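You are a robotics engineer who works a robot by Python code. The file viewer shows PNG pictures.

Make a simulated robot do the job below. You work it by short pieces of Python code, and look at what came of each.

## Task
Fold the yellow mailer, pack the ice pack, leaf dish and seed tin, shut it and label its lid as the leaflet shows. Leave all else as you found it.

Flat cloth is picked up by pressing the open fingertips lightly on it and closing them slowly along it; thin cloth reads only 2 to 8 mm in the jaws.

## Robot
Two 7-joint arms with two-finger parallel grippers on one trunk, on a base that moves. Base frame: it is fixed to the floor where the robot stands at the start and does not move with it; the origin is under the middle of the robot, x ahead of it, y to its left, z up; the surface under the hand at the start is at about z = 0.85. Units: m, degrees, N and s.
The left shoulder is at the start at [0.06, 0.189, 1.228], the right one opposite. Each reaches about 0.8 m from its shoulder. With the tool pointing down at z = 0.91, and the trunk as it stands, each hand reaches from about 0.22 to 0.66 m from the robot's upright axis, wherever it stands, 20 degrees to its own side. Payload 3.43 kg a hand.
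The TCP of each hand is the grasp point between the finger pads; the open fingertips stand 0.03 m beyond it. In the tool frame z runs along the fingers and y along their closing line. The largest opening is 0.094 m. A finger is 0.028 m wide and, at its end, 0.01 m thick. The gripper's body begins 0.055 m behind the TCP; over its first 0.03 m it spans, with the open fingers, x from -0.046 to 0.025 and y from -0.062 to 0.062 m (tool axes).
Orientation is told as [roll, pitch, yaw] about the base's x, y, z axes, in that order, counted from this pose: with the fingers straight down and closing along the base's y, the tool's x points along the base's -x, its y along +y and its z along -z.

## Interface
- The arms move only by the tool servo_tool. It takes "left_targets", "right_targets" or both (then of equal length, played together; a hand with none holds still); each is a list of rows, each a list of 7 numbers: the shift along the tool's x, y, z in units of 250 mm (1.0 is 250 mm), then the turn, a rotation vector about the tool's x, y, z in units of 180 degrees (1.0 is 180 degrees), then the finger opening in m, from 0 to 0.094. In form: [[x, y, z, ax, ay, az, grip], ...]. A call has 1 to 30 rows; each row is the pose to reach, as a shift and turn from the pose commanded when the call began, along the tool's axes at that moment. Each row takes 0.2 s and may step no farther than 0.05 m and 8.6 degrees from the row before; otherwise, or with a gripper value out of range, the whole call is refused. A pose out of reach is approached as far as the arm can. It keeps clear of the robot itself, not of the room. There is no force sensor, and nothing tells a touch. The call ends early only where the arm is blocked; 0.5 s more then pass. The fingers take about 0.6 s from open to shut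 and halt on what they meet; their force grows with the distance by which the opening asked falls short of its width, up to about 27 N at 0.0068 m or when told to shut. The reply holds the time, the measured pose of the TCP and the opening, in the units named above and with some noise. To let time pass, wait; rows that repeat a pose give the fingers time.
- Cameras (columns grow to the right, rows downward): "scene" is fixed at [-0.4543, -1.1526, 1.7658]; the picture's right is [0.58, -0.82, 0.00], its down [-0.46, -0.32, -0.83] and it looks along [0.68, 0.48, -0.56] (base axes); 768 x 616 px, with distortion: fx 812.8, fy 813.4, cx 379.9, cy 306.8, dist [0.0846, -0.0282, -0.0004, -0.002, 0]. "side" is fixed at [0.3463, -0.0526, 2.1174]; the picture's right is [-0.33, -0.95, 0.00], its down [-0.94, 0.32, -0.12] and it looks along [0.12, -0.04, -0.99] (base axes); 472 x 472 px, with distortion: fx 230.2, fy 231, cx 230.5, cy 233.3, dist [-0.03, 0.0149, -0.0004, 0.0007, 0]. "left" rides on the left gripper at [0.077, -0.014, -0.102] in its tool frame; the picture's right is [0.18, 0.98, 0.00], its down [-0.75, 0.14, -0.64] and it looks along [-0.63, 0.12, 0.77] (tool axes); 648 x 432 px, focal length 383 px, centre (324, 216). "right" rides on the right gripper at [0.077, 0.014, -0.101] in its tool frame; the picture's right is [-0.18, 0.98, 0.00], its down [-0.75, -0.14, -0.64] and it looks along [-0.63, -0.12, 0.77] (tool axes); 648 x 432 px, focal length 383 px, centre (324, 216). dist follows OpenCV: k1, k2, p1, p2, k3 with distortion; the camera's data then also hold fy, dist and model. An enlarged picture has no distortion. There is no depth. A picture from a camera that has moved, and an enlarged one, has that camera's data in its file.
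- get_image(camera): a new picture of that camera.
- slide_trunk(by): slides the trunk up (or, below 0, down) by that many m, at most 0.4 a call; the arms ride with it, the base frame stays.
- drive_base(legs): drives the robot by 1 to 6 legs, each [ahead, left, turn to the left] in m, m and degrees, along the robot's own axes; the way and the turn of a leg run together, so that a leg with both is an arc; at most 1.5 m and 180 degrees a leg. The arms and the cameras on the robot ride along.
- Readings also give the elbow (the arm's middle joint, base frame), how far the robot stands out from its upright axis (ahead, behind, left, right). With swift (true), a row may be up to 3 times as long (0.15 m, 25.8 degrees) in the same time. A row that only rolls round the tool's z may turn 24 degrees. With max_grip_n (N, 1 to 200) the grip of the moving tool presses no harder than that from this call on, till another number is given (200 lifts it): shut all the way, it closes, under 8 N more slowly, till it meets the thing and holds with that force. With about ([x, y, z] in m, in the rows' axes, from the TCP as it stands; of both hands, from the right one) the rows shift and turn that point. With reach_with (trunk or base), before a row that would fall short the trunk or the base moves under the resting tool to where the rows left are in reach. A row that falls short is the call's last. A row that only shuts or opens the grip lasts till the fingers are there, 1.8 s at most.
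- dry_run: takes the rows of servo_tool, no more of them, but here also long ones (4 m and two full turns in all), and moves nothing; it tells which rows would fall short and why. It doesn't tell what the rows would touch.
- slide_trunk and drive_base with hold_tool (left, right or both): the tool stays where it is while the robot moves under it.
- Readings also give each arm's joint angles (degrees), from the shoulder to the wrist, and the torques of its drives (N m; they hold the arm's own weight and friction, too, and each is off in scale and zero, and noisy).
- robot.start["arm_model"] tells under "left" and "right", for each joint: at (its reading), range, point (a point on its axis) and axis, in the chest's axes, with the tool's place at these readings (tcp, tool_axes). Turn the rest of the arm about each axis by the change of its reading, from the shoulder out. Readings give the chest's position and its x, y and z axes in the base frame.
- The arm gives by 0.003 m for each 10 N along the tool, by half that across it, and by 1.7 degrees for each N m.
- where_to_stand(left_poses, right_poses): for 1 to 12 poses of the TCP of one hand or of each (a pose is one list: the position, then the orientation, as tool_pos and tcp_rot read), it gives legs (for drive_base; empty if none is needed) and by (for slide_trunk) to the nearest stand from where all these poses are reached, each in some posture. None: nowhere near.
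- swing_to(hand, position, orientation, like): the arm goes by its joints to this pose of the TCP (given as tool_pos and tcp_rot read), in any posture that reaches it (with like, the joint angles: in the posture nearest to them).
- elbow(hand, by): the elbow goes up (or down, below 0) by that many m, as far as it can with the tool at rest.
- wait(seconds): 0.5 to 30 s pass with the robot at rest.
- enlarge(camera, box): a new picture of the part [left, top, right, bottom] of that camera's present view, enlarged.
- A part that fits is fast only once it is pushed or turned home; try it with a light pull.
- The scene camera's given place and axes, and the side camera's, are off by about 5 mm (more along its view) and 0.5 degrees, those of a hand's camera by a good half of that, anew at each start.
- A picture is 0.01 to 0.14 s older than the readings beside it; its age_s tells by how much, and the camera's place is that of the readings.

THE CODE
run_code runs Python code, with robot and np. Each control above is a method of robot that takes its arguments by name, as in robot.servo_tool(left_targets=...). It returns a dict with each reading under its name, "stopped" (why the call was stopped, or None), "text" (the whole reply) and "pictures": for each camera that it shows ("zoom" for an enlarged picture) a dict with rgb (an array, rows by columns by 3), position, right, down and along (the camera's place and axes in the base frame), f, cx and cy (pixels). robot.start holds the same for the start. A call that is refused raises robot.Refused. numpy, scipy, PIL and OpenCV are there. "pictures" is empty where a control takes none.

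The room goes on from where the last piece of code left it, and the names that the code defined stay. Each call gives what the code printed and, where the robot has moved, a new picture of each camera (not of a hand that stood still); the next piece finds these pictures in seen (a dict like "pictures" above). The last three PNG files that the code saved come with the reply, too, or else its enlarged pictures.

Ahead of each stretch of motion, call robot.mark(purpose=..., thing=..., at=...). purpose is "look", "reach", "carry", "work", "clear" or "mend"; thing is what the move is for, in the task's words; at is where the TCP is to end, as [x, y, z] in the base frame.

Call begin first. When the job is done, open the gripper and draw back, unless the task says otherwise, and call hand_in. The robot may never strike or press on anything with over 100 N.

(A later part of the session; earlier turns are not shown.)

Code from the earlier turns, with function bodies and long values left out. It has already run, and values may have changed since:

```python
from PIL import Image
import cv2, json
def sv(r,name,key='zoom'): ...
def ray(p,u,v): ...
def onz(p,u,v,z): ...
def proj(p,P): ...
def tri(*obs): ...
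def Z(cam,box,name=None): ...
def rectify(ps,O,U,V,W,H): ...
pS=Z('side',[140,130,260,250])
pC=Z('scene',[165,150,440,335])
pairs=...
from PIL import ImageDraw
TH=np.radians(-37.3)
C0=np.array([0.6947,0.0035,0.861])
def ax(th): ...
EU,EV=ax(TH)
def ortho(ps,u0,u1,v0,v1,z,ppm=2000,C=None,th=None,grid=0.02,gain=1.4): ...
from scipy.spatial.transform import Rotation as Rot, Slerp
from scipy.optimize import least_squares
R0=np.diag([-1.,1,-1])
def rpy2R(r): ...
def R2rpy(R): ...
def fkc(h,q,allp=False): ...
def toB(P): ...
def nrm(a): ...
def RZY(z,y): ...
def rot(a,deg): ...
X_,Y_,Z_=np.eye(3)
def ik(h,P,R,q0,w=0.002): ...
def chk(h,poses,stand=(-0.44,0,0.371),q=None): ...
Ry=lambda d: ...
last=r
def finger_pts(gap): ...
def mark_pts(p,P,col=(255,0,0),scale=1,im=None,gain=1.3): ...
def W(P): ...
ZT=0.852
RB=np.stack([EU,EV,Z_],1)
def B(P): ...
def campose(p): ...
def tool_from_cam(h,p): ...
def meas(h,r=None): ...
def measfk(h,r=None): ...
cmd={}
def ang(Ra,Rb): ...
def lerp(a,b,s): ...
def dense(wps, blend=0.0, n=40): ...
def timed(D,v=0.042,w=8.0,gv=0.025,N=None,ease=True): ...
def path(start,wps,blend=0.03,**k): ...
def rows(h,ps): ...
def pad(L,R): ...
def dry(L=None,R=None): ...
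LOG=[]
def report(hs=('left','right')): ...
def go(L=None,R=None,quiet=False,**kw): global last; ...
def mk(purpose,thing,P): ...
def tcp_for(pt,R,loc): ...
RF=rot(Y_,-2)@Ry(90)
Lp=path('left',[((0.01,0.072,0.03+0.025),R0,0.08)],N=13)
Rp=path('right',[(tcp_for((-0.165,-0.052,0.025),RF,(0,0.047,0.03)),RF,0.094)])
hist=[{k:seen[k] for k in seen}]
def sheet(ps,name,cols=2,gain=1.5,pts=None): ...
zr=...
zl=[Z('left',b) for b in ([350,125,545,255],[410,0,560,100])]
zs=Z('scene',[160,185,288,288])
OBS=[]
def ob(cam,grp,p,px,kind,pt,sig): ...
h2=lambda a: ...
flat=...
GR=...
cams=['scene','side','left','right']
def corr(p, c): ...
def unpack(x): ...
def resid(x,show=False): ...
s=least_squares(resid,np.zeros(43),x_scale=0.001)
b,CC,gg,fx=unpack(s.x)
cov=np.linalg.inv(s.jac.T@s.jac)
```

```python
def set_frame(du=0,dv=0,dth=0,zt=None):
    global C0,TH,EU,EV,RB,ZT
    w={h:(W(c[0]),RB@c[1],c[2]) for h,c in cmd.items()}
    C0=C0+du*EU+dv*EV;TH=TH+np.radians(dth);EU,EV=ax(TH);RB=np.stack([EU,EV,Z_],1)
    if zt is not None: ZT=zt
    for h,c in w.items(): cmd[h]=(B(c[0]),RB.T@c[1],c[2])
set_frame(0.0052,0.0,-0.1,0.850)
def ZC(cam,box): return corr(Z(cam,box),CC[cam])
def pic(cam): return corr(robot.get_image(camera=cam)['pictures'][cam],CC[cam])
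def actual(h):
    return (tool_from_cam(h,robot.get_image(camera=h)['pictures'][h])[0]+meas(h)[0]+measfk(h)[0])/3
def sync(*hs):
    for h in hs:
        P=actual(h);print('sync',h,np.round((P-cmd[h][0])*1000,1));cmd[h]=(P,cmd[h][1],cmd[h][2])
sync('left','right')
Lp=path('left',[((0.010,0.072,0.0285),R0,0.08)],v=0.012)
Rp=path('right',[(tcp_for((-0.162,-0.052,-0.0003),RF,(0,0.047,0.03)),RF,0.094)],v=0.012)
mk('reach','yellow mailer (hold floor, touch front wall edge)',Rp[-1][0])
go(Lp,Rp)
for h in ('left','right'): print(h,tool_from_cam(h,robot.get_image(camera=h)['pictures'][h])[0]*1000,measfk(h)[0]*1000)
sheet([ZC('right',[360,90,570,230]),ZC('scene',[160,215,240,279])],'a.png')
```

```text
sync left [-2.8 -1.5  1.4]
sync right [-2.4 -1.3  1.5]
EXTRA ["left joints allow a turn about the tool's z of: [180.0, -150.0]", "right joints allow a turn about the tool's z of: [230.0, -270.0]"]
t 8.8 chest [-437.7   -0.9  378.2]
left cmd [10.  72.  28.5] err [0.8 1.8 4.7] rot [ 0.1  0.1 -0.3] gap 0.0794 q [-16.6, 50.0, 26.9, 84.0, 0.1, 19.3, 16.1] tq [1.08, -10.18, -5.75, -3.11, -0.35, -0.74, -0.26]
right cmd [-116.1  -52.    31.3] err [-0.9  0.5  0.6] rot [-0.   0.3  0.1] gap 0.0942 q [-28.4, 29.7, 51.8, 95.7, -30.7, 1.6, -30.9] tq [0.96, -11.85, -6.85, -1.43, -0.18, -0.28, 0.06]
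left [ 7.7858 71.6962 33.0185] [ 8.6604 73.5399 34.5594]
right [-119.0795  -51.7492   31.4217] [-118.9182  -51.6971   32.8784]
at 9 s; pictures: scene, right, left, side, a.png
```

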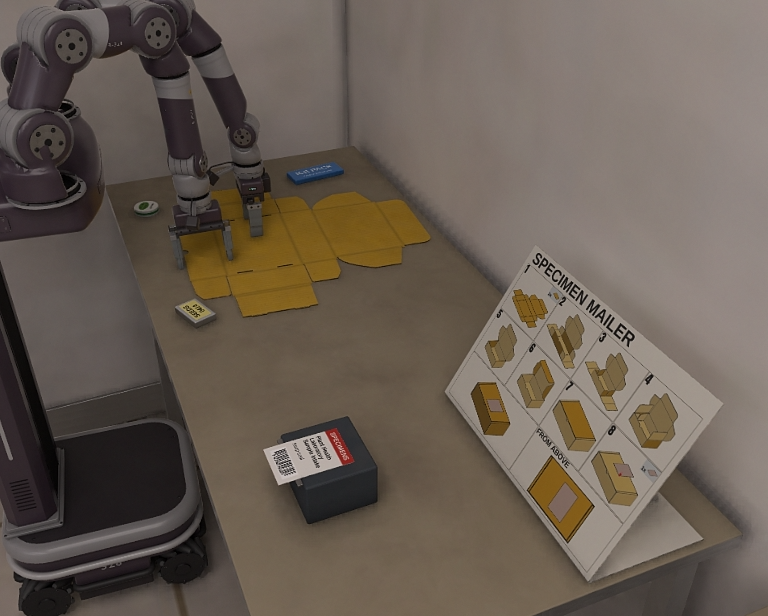

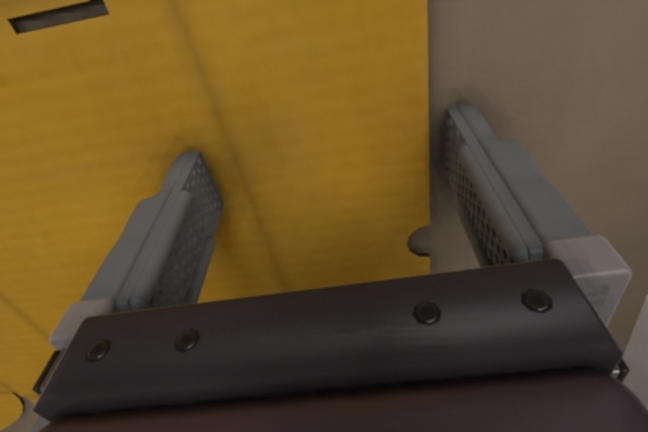

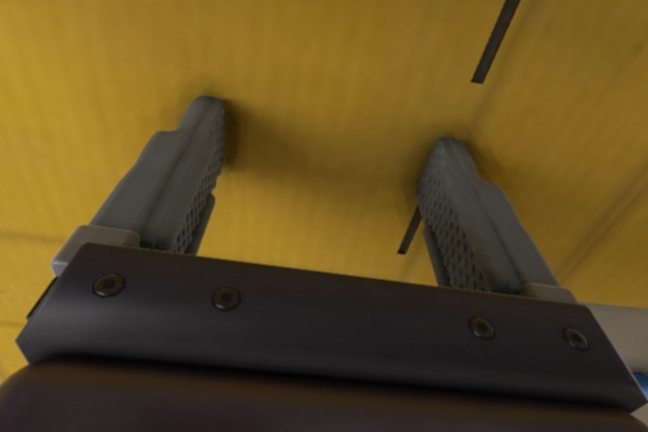

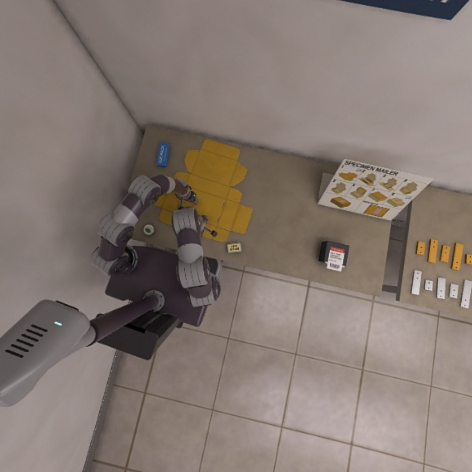

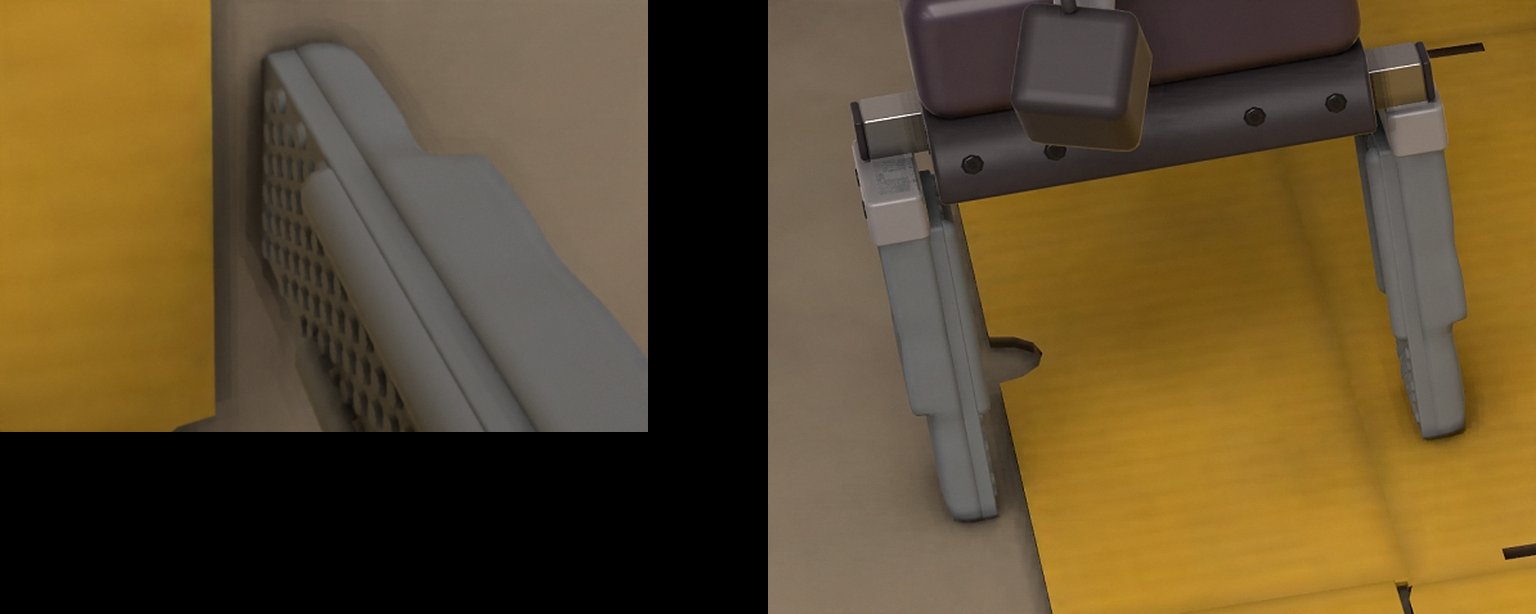

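```python
off=np.array([0.003,0,0])   # commanded minus true, under the left hand's press
def fw(th,r,dz=0,v=-0.052,R=None,g=0.094):
    R=RF if R is None else R
    t=np.radians(th);return (tcp_for(np.array([-0.0803-r*np.cos(t),v,r*np.sin(t)+dz])+off,R,(0,g/2,0.03)),R,g)
Rp=[fw(0,0.0805,-0.001),fw(0,0.077,-0.001),fw(0,0.075,-0.001)]+[fw(t,0.075-0.001*t/35,-0.0007) for t in (1.5,4,8,13,19,25,31,35)]
mk('work','fold front wall up',Rp[-1][0])
go(None,Rp)
print(tool_from_cam('right',robot.get_image(camera='right')['pictures']['right'])[0]*1000)
sheet([ZC('right',[360,90,570,230]),ZC('scene',[165,200,265,280])],'a.png')
```

```text
EXTRA ["right joints allow a turn about the tool's z of: [230.0, -260.0]"]
t 11.5 chest [-435.9   -1.5  377.4]
right cmd [-92.  -52.   73.4] err [ 1.2  1.4 -1.8] rot [-0.1  0.2 -0. ] gap 0.0942 q [-26.3, 41.4, 18.7, 116.5, -24.6, 1.9, -39.1] tq [1.0, -11.68, -7.35, -0.49, -0.14, 0.06, 0.01]
[-92.5    -50.0572  72.9555]
at 11 s; pictures: scene, right, side, a.png
```

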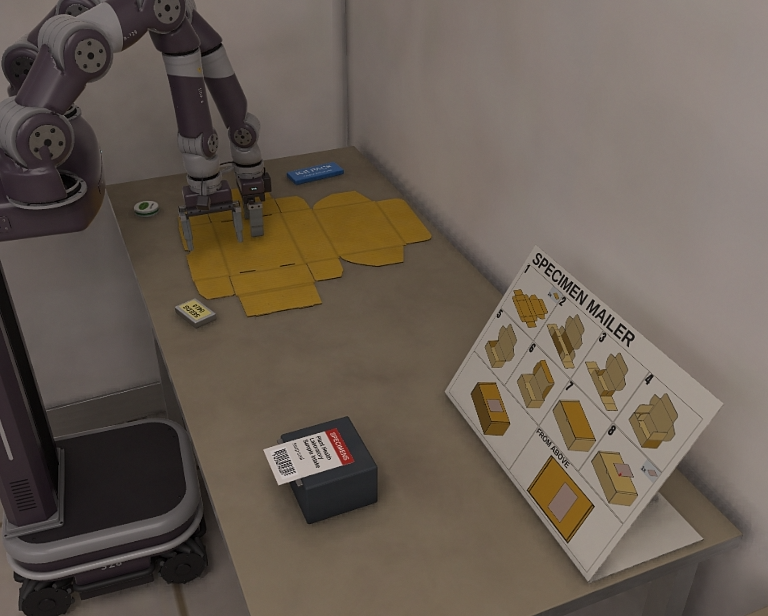

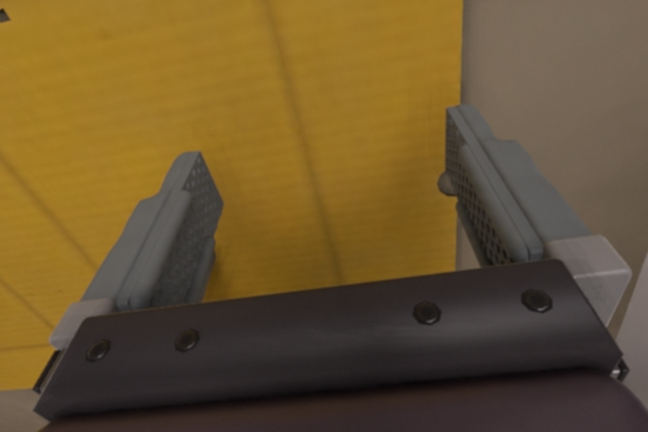

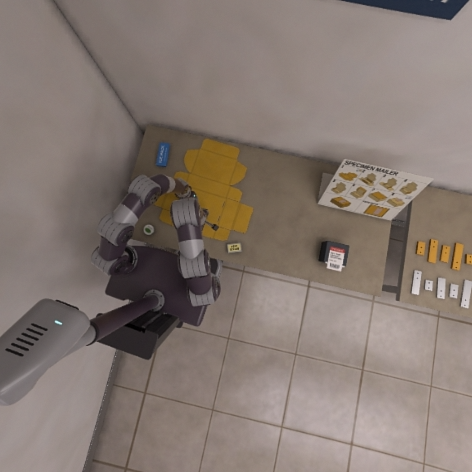

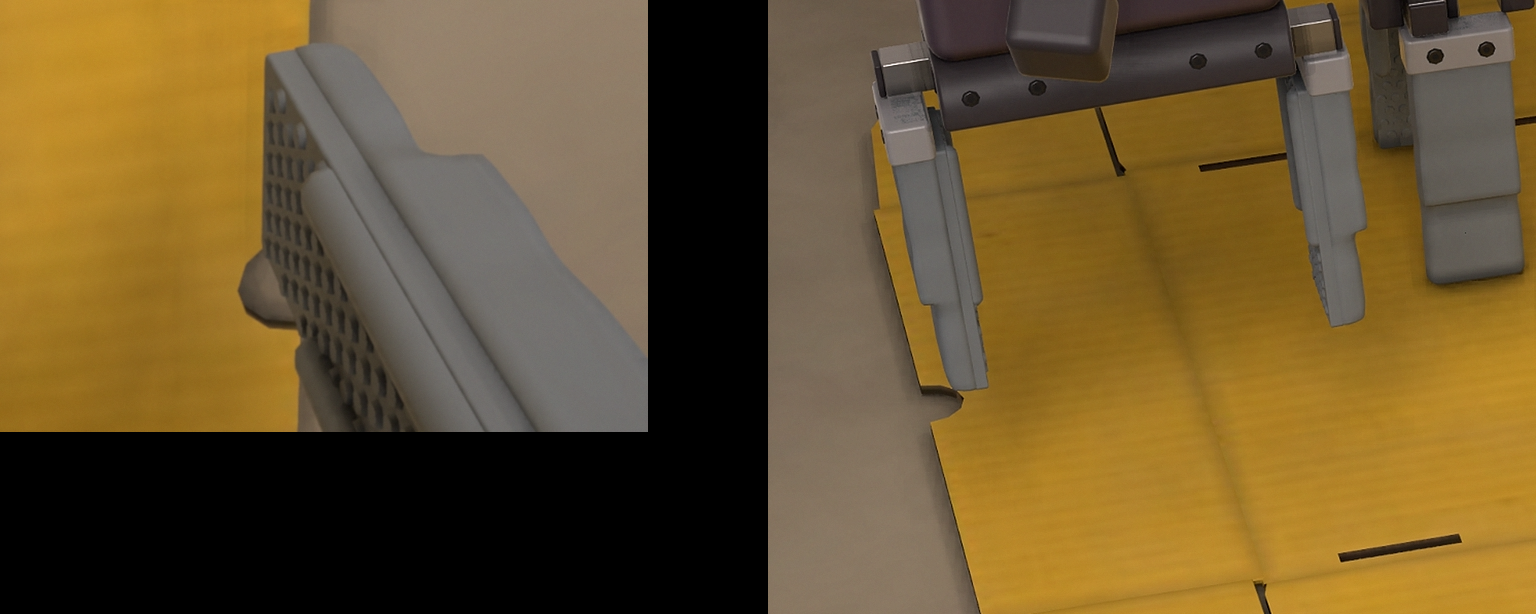

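```python
T_=0.0025
def mir(poly): return [(u,-v) for u,v in poly]
PAN={}  # name: (parent, hinge point, hinge axis, outline in mm)
PAN['floor']=(None,None,None,[(-80.3,-123.5),(80.3,-123.5),(80.3,123.5),(-80.3,123.5)])
PAN['F']=('floor',(-80.3,0),(0,1),[(-80.3,-122),(-158.2,-122),(-158.2,-10),(-155,-10),(-150,-7),(-147,0),(-150,7),(-155,10),(-158.2,10),(-158.2,122),(-80.3,122)])
PAN['K']=('floor',(80.3,0),(0,-1),[(80.3,-122),(158.2,-122),(158.2,122),(80.3,122)])
PAN['lid']=('K',(158.2,0),(0,-1),[(158.2,-114.5),(316,-114.5),(316,114.5),(158.2,114.5)])
PAN['tuck']=('lid',(316,0),(0,-1),[(316,-109.5),(365,-109.5),(376,-106.5),(383.5,-99),(386.3,-88),(386.3,88),(383.5,99),(376,106.5),(365,109.5),(316,109.5)])
ear=[(84,122),(84,195),(87.5,199),(139.5,199),(151.5,174),(155.8,122)]
dust=[(160.5,114.5),(162,125),(168,137),(178,149),(192,160),(208,171),(227.5,181.6),(285.3,181.6),(309,114.5)]
for s,n in ((1,'L'),(-1,'R')):
    f=(lambda p:p) if s>0 else mir
    PAN['eK'+n]=('K',(0,s*122),(s,0),f(ear));PAN['eF'+n]=('F',(0,s*122),(s,0),f([(-u,v) for u,v in ear]))
    PAN['d'+n]=('lid',(0,s*114.5),(s,0),f(dust))
    PAN['o'+n]=('floor',(0,s*123.5),(s,0),f([(-82.2,123.5),(-82.2,202),(82.2,202),(82.2,123.5)]))
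    PAN['s'+n]=('o'+n,(0,s*202),(s,0),f([(-78.5,202),(-78.5,208.5),(78.5,208.5),(78.5,202)]))
    PAN['i'+n]=('s'+n,(0,s*208.5),(s,0),f([(-78.3,208.5),(-75.3,283.3),(-59,283.3),(-57,287),(-29,287),(-27,283.3),(27,283.3),(29,287),(57,287),(59,283.3),(75.3,283.3),(78.3,208.5)]))
HZ=T_/2
ST={k:0.0 for k in PAN if k!='floor'};ST.update(u=0.,v=0.,yaw=0.)
def xf(n,st=None):
    st=ST if st is None else st
    if n=='floor': return rot(Z_,st['yaw']),np.array([st['u'],st['v'],0])/1000
    par,hp,ha,_=PAN[n];R,t=xf(par,st);p=np.array([hp[0]/1000,hp[1]/1000,HZ]);Ri=rot([ha[0],ha[1],0],st[n])
    return R@Ri,R@(p-Ri@p)+t
def pp(n,u,v,z=T_*1000,st=None):
    R,t=xf(n,st);return R@(np.array([u,v,z])/1000)+t
def overlay(p,st=None,gain=1.5,col=(0,255,255),only=None,z=T_*1000):
    im=Image.fromarray(np.clip(p['rgb']*float(gain),0,255).astype(np.uint8));d=ImageDraw.Draw(im)
    for n,(_,_,_,poly) in PAN.items():
        if only and n not in only: continue
        P=W(np.array([pp(n,u,v,z,st) for u,v in poly+poly[:1]]))
        if (((P-p['position'])@p['along'])<0.01).any(): continue
        d.line([tuple(x) for x in proj(p,P)],fill=col)
    for su in (-1,1):
        for sv in (-1,1):
            P=W(np.array([pp('floor',su*u,sv*v,st=st) for u,v in [(26.3,116.4),(59.7,116.4),(59.7,121.1),(26.3,121.1),(26.3,116.4)]]))
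            if (((P-p['position'])@p['along'])>0.01).all(): d.line([tuple(x) for x in proj(p,P)],fill=col)
    return im
def ymask(p):
    a=p['rgb'].astype(np.float32);a=cv2.GaussianBlur(a,(0,0),0.8)
    s=(a[...,0]-a[...,2])/(a[...,0]+8);return np.clip((s-0.35)/0.25,0,1)*np.clip((a[...,0]-28)/20,0,1)
def fitflat(ps,keys,st=None,names=None):
    # fit free edges of the model to the yellow outline
    st=dict(ST if st is None else st);data=[]
    from scipy import ndimage as ndi
    for p in ps:
        m=ymask(p)>0.5;sd=np.where(m,-(ndi.distance_transform_edt(m)-0.5),ndi.distance_transform_edt(~m)-0.5);data.append((p,sd))
    hinge=lambda n,a,b: any((PAN[k][0]==n or k==n) and k!='floor' and ((PAN[k][2][0] and abs(a[1]-PAN[k][1][1])<2 and abs(b[1]-PAN[k][1][1])<2) or (PAN[k][2][1] and abs(a[0]-PAN[k][1][0])<2 and abs(b[0]-PAN[k][1][0])<2)) for k in PAN)
    S={}
    for n,(_,_,_,poly) in PAN.items():
        if names and n not in names: continue
        L=[]
        for a,b in zip(poly,poly[1:]+poly[:1]):
            if hinge(n,a,b): continue
            k=max(1,int(np.hypot(a[0]-b[0],a[1]-b[1])/4));L+=[(a[0]+(b[0]-a[0])*(i+.5)/k,a[1]+(b[1]-a[1])*(i+.5)/k,T_*1000) for i in range(k)]
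        if L:S[n]=np.array(L)/1000
    def f(x):
        s=dict(st);s.update(zip(keys,x));P=W(np.vstack([S[n]@xf(n,s)[0].T+xf(n,s)[1] for n in S]));out=[]
        for p,sd in data:
            q=proj(p,P);mm=np.linalg.norm(P-p['position'],axis=1)/p['f']*1000
            out.append(ndi.map_coordinates(sd,[q[:,1],q[:,0]],order=1,cval=50)*mm)
        return np.concatenate(out)
    x=np.array([st[k] for k in keys],float)
    for sc_ in (6,2.5,1.0): x=least_squares(lambda y:f(y-100),x+100,loss='arctan',f_scale=sc_,diff_step=1e-3).x-100
    e=f(x);st.update(zip(keys,[float(v) for v in x]));print('fit',dict(zip(keys,np.round(x,1).tolist())),'inliers',int((np.abs(e)<1).sum()),'of',len(e));return st
def views(): return [ZC('scene',[165,175,305,287]),ZC('scene',[180,225,320,337]),ZC('scene',[300,175,440,287]),ZC('side',[140,130,260,250])]
V=views();ST['yaw']=1.5
ST=fitflat(V,['u','v','yaw']);s2=fitflat(V,['F'],names=['F','eFL','eFR'])
overlay(V[1]).save('a.png');overlay(pic('right')).save('b.png');overlay(ZC('left',[0,0,648,432])).save('c.png')
```

```text
fit {'u': 3.8, 'v': 0.3, 'yaw': 0.8} inliers 1016 of 2720
fit {'F': 0.0} inliers 273 of 656
at 11 s; pictures: a.png, b.png, c.png
```

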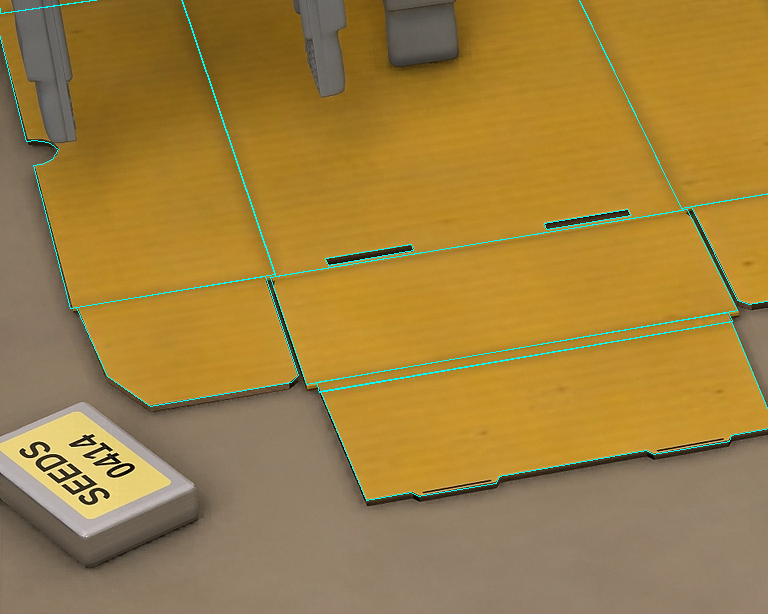

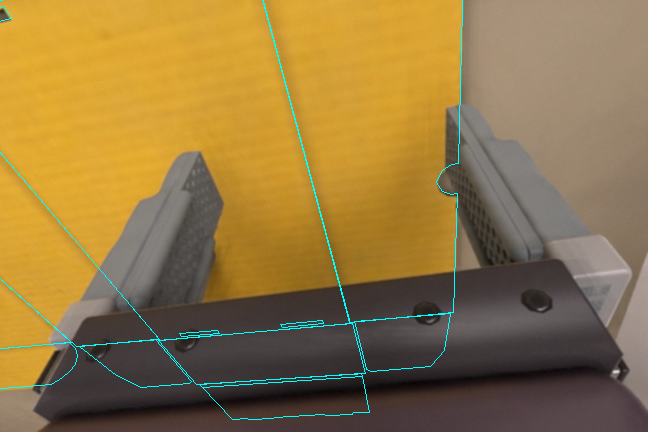

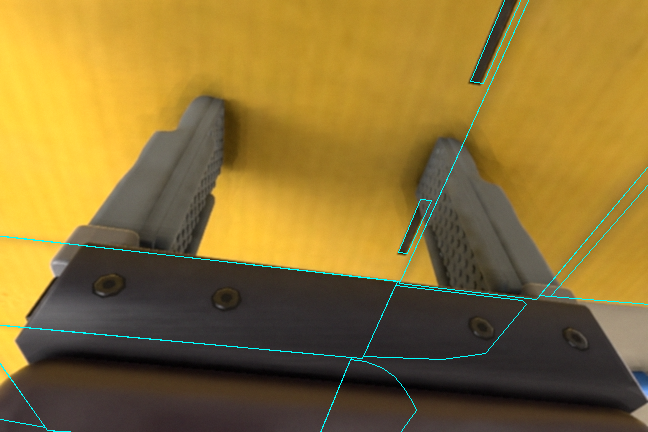

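```python
RF=rot(Z_,0.8)@rot(Y_,-2.8)@Ry(90)
p1=tcp_for((-0.1585,-0.052,0.010),RF,(0,0.047,0.03));p2=tcp_for((-0.1585,-0.052,-0.0005),RF,(0,0.047,0.03))
Rp=path('right',[(p1,RF,0.094),(p2,RF,0.094)],blend=0.004,v=0.016)
mk('mend','yellow mailer (front wall edge again)',p2)
go(None,Rp)
print(tool_from_cam('right',robot.get_image(camera='right')['pictures']['right'])[0]*1000)
z1=ZC('right',[360,90,570,230])
mk('work','press on front wall edge',p2)
go(None,[(p2,RF,0.0)],max_grip_n=5)
print(tool_from_cam('right',robot.get_image(camera='right')['pictures']['right'])[0]*1000)
sheet([z1,ZC('right',[360,90,570,230]),ZC('scene',[160,225,224,276])],'a.png')
```

```text
EXTRA ["right joints allow a turn about the tool's z of: [230.0, -270.0]"]
t 12.5 chest [-436.    -1.5  377.5]
right cmd [-113.   -51.4   31.8] err [2.1 1.3 0.2] rot [-0.3  0.3 -0.2] gap 0.0941 q [-28.5, 28.7, 53.3, 93.9, -33.4, 2.5, -28.6] tq [0.31, -9.94, -5.88, -0.85, -0.12, -0.22, 0.08]
[-111.5672  -49.6087   32.5083]
EXTRA ["right joints allow a turn about the tool's z of: [230.0, -270.0]"]
t 17.7 chest [-438.    -1.4  377.8]
right cmd [-113.   -51.4   31.8] err [-2.5  0.2 -0.6] rot [-0.1  0.8 -0.1] gap 0.0748 q [-28.5, 29.3, 52.6, 94.9, -33.3, 1.9, -28.9] tq [1.79, -11.87, -9.39, -3.69, -0.31, -0.55, 0.03]
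[-116.416   -49.9246   32.4333]
at 18 s; pictures: scene, right, side, a.png
```

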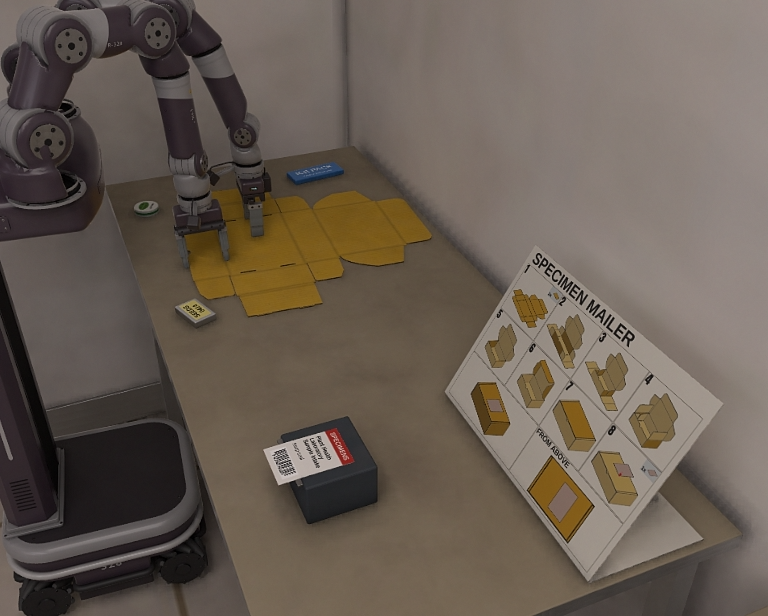

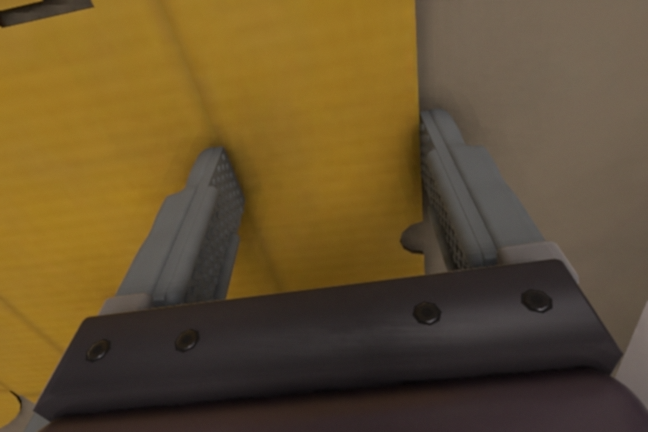

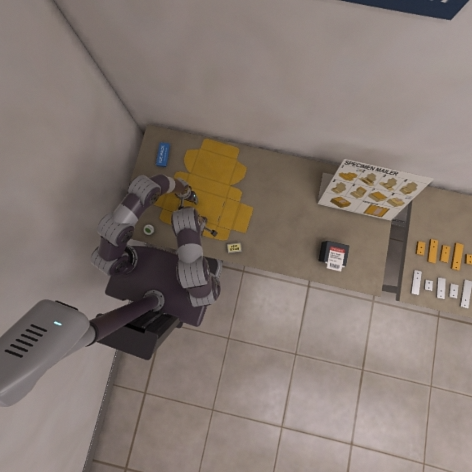

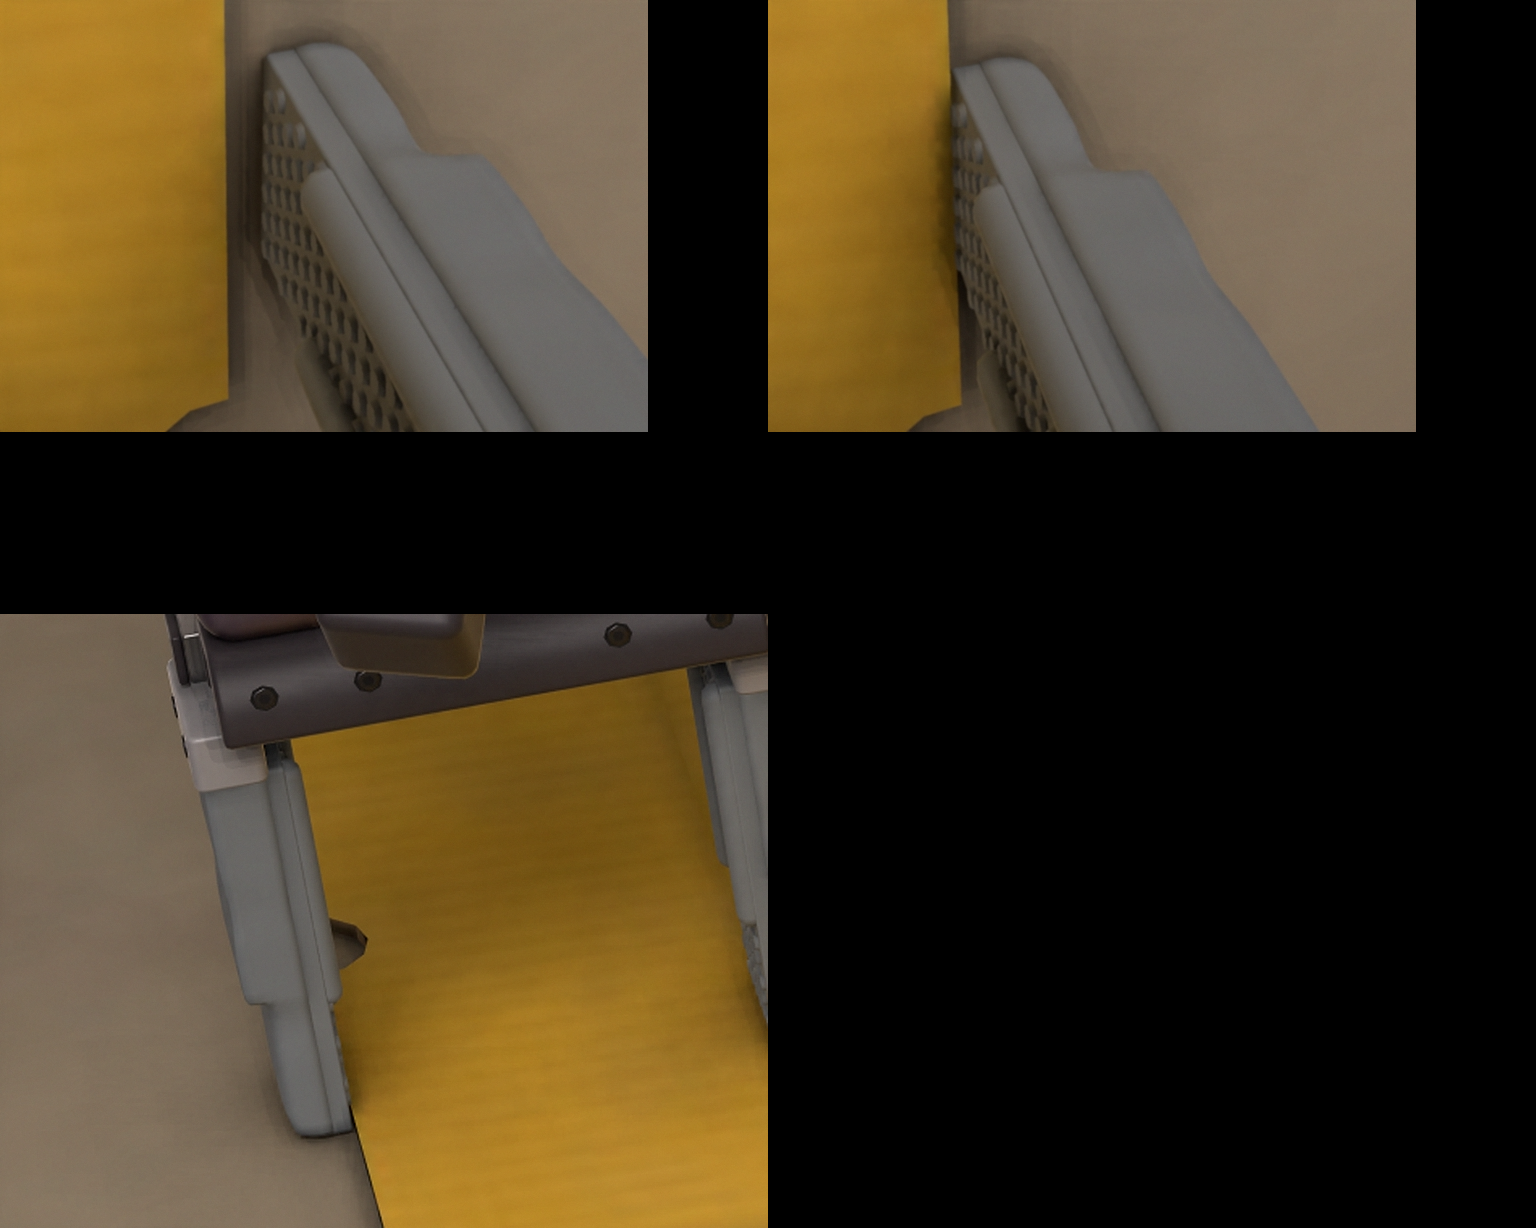

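```python
P0=cmd['right'][0].copy()
Rp=[(P0+np.array([0.8*0.078*(1-np.cos(np.radians(t))),0,0.078*np.sin(np.radians(t))]),RF,0.0) for t in (5,16,30,41,45)]
mk('work','fold front wall up',Rp[-1][0])
go(None,Rp)
sheet([ZC('scene',[160,190,275,282])],'a.png',1)
```

```text
EXTRA ["right joints allow a turn about the tool's z of: [230.0, -240.0]"]
t 20.7 chest [-435.1   -0.8  378.2]
right cmd [-94.7 -51.4  86.9] err [ 1.4  2.  -1.8] rot [ 0.2  0.  -0.1] gap 0.0431 q [-27.0, 36.1, 23.3, 115.8, -27.4, 2.5, -36.3] tq [0.63, -12.28, -7.22, -1.0, -0.29, 0.06, 0.09]
at 21 s; pictures: scene, right, side, a.png
```

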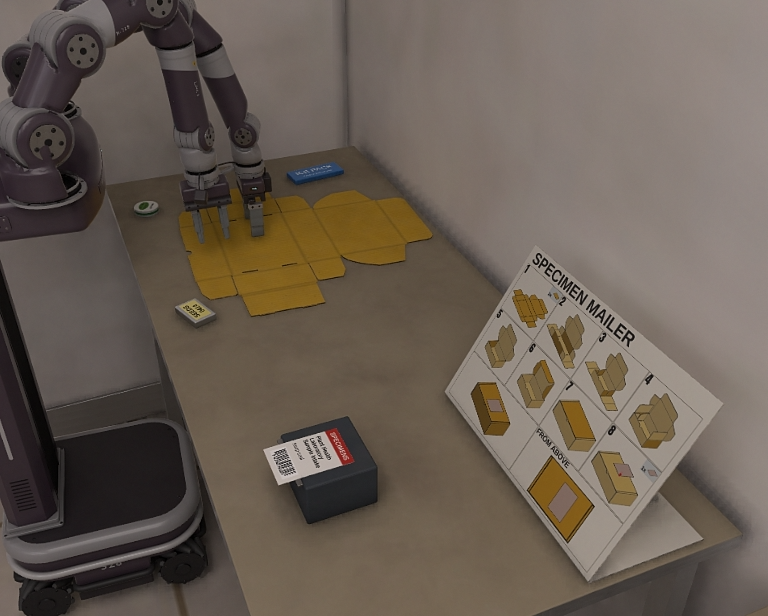

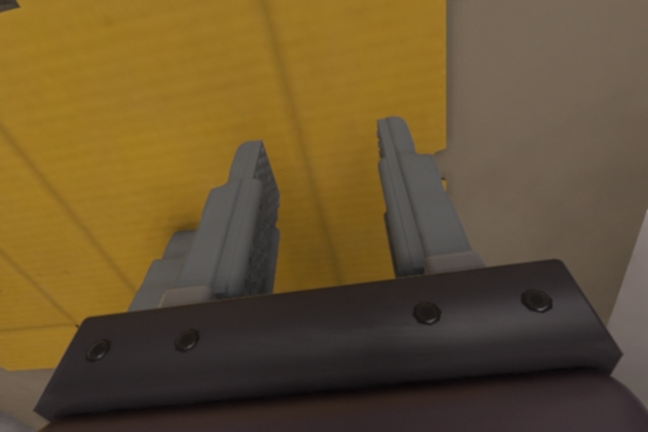

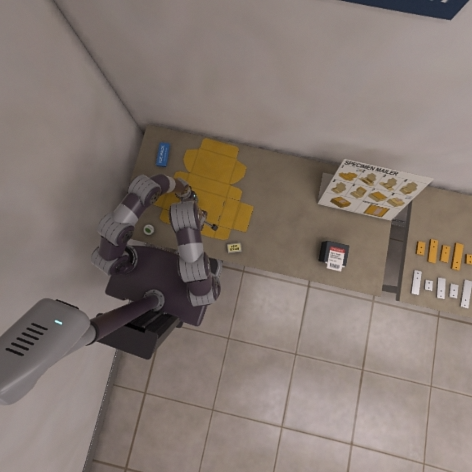

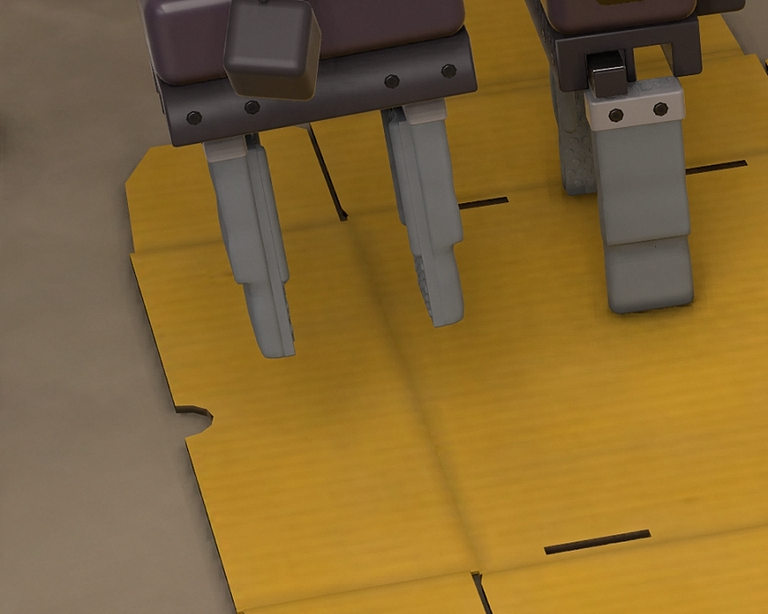

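```python
V=views()
ST=fitflat(V,['u','v','yaw']);s2=fitflat(V,['F'],names=['F','eFL','eFR'])
z=ZC('scene',[175,250,245,306])
sheet([z,ZC('scene',[370,170,450,250])],'a.png');overlay(z).save('b.png')
print(last['left_joint torques'],meas('left')[0]*1000,tool_from_cam('left',robot.get_image(camera='left')['pictures']['left'])[0]*1000)
for r in LOG: print(r['t'],r['left_joint torques'],np.round(meas('left',r)[0]*1000,1),r['left_joint angles'])
```

```text
fit {'u': 6.8, 'v': 0.3, 'yaw': 1.7} inliers 997 of 2720
fit {'F': 0.0} inliers 300 of 656
[-0.49, -9.88, -3.97, -0.78, -0.23, 0.07, -0.34] [12.9931 74.3224 32.6   ] [11.5742 72.0883 33.3216]
7.1 [-0.02, -14.84, -8.47, -3.34, -0.12, 0.14, -0.22] [ 2.5 71.1 58.6] [-17.5, 44.8, 27.2, 88.4, -0.6, 19.9, 17.9]
8.8 [1.08, -10.18, -5.75, -3.11, -0.35, -0.74, -0.26] [10.8 73.8 33.2] [-16.6, 50.0, 26.9, 84.0, 0.1, 19.3, 16.1]
11.5 [-0.16, -9.48, -4.78, -1.87, -0.24, -0.24, -0.32] [12.  74.  33.2] [-16.6, 50.0, 26.9, 84.0, -0.1, 19.2, 16.5]
12.5 [-0.33, -9.49, -4.88, -1.87, -0.24, -0.25, -0.33] [12.  74.  33.2] [-16.6, 50.0, 26.9, 83.9, -0.1, 19.2, 16.5]
17.7 [-0.46, -9.91, -4.59, -0.82, -0.26, 0.3, -0.39] [12.1 74.  33.2] [-16.6, 50.1, 26.8, 83.8, -0.2, 19.2, 16.6]
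20.7 [-0.49, -9.88, -3.97, -0.78, -0.23, 0.07, -0.34] [13.  74.3 32.6] [-16.6, 50.0, 26.9, 83.9, -0.2, 19.2, 16.6]
at 23 s; pictures: a.png, b.png
```

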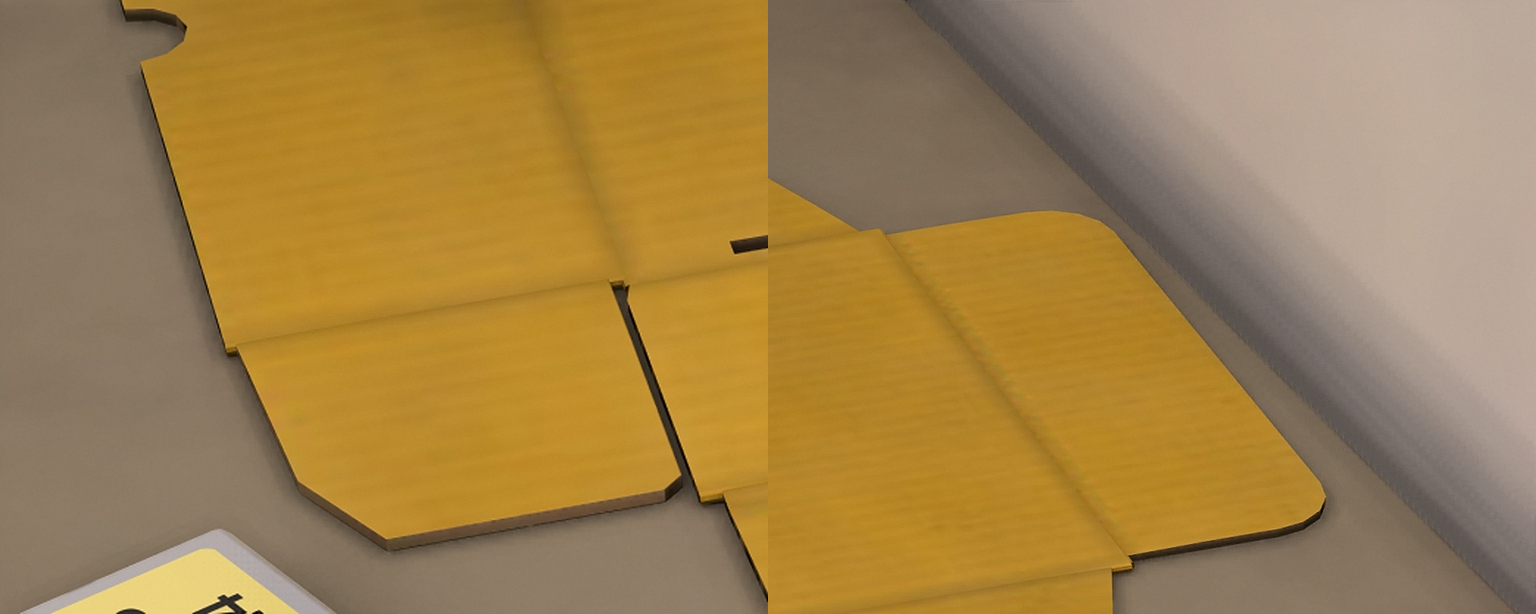

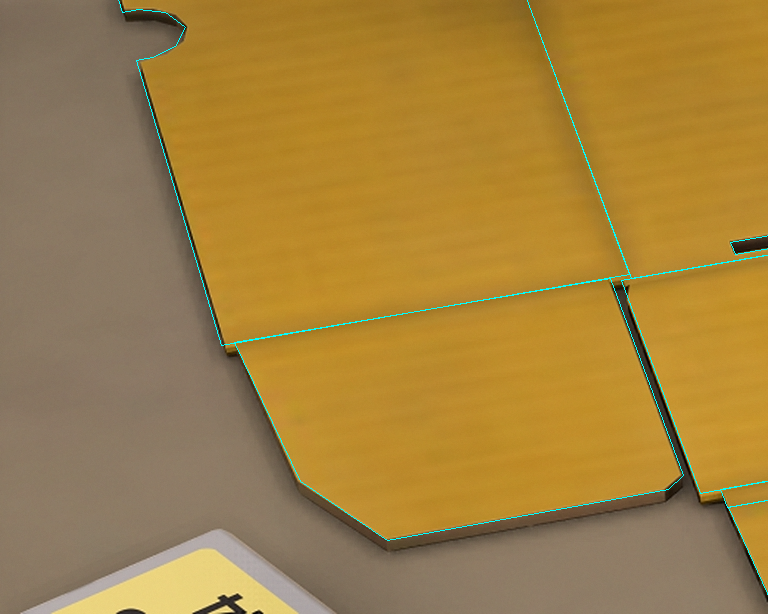

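```python
_go_extra=('left joints allow','right joints allow')
def go(L=None,R=None,quiet=False,**kw):
    global last
    L,R,n=pad(L,R);nc=int(np.ceil(n/30));cuts=np.round(np.linspace(0,n,nc+1)).astype(int)
    for a,b in zip(cuts,cuts[1:]):
        k=dict(kw)
        if L:k['left_targets']=rows('left',L[a:b])
        if R:k['right_targets']=rows('right',R[a:b])
        last=robot.servo_tool(**k);LOG.append(last)
        if L:cmd['left']=L[b-1]
        if R:cmd['right']=R[b-1]
        extra=[l for l in last['text'].split('\n') if not l.startswith(('t:','left_','right_','trunk travel','robot x','stands out','chest')+_go_extra)]
        if extra: print('EXTRA',extra)
        if last['stopped']:
            print('STOPPED',last['stopped']);report();raise RuntimeError('stopped')
    if not quiet: print('t',last['t'],'chest',np.round(B(last['chest position'])*1000,1));report([h for h,x in (('left',L),('right',R)) if x])
def camtool(h): return tool_from_cam(h,robot.get_image(camera=h)['pictures'][h])
def FB(P,R=None,g=None):
    Rf,t=xf('floor');P=Rf@np.array(P,float)/1000+t
    return P if R is None else (P,Rf@R,g)
def tip(pt,R,g,loc):
    # pose (blank frame, mm) that puts the tool point loc (mm) at pt
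    return FB(np.array(pt,float)-R@np.array(loc,float),R,g/1000)
RE=rot(X_,2.6)@R0
Rp=path('right',[tip((60,-185,50),rot(Z_,20)@RE,94,(0,-47,30)),tip((113,-205,22),RE,94,(0,-47,30)),tip((113,-205,8),RE,94,(0,-47,30))],blend=0.02)
mk('reach','yellow mailer (back right ear)',Rp[-1][0])
go(None,Rp,max_grip_n=200)
print(camtool('right')[0]*1000)
overlay(ZC('right',[90,90,330,250])).save('a.png')
```

```text
t 26.8 chest [-434.6   -1.8  377.4]
right cmd [ 124.4 -155.8   40.1] err [1.1 1.3 1.8] rot [-0.   0.1  0. ] gap 0.0931 q [-2.8, 74.0, -4.7, 74.4, 4.4, 36.4, -2.2] tq [0.58, -18.22, -9.05, -3.15, -0.15, -0.01, 0.06]
[ 124.4525 -153.7301   41.6075]
at 27 s; pictures: scene, right, side, a.png
```

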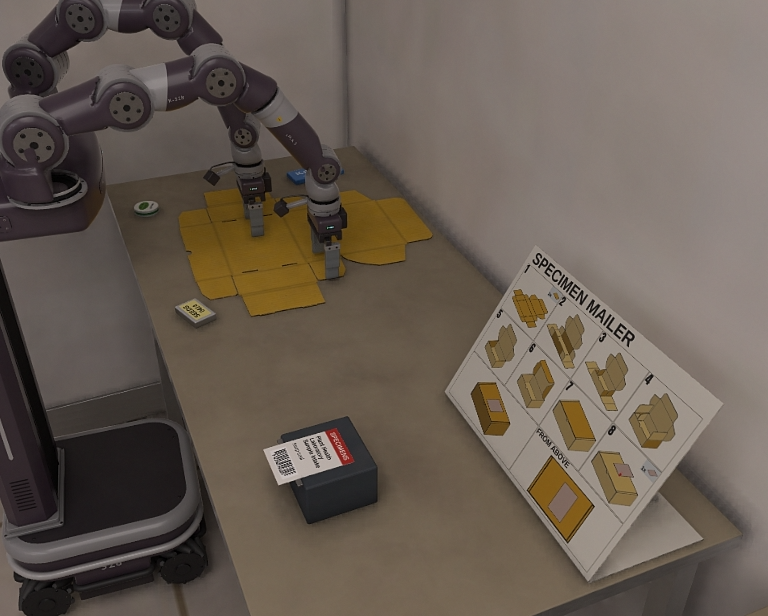

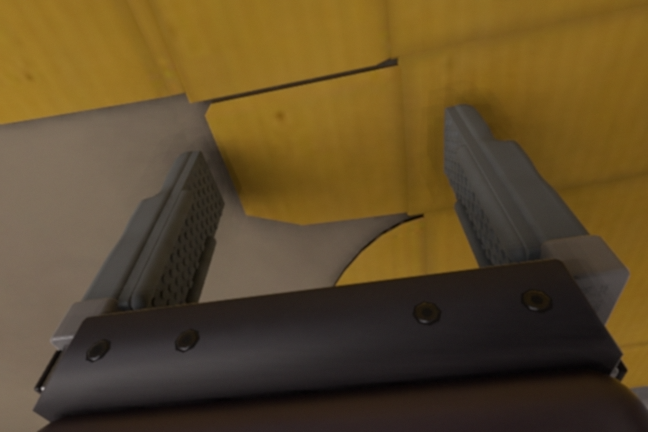

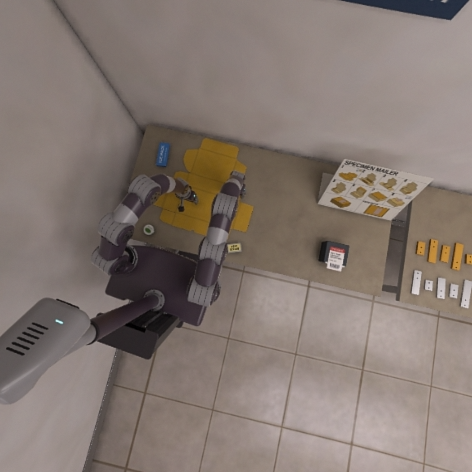

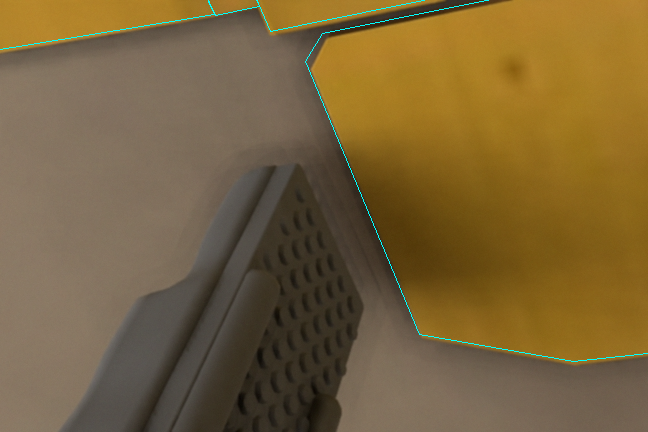

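```python
loc=(0,-47,30)
Rp=[tip((113,-204.5,2),RE,94,loc),tip((113,-203,-2.2),RE,94,loc),tip((113,-198,-2.2),RE,94,loc),tip((113,-194.5,-2.0),RE,94,loc)]
mk('work','lift back right ear by its edge',Rp[-1][0])
go(None,Rp);print(camtool('right')[0]*1000)
z1=ZC('right',[150,110,300,230]);z2=ZC('scene',[300,245,364,296])
Rp=[tip((113,-194.3,2),RE,94,loc),tip((113,-193.7,7),RE,94,loc)]
go(None,Rp);print(camtool('right')[0]*1000)
sheet([z1,ZC('right',[150,110,300,230]),z2,ZC('scene',[300,245,364,296])],'a.png',gain=1.9)
```

```text
t 27.9 chest [-435.2   -2.3  377.4]
right cmd [ 124.1 -145.3   30.1] err [ 2.3 -4.2  1.9] rot [-0.7 -0.   0. ] gap 0.0939 q [-3.9, 75.4, -4.4, 73.1, 3.1, 35.8, -0.1] tq [-3.92, -15.58, -8.85, -3.26, 1.32, 0.28, -0.01]
[ 124.6012 -147.2552   31.95  ]
t 28.6 chest [-435.4   -2.2  377.5]
right cmd [ 124.  -144.5   39.1] err [ 1.3 -3.6 -0.8] rot [-0.5 -0.   0.2] gap 0.0939 q [-3.9, 74.4, -4.4, 73.7, 3.5, 36.2, -0.5] tq [-4.06, -16.82, -9.14, -3.07, 1.13, 0.43, 0.09]
[ 124.6345 -146.2909   39.0984]
at 29 s; pictures: scene, right, side, a.png
```

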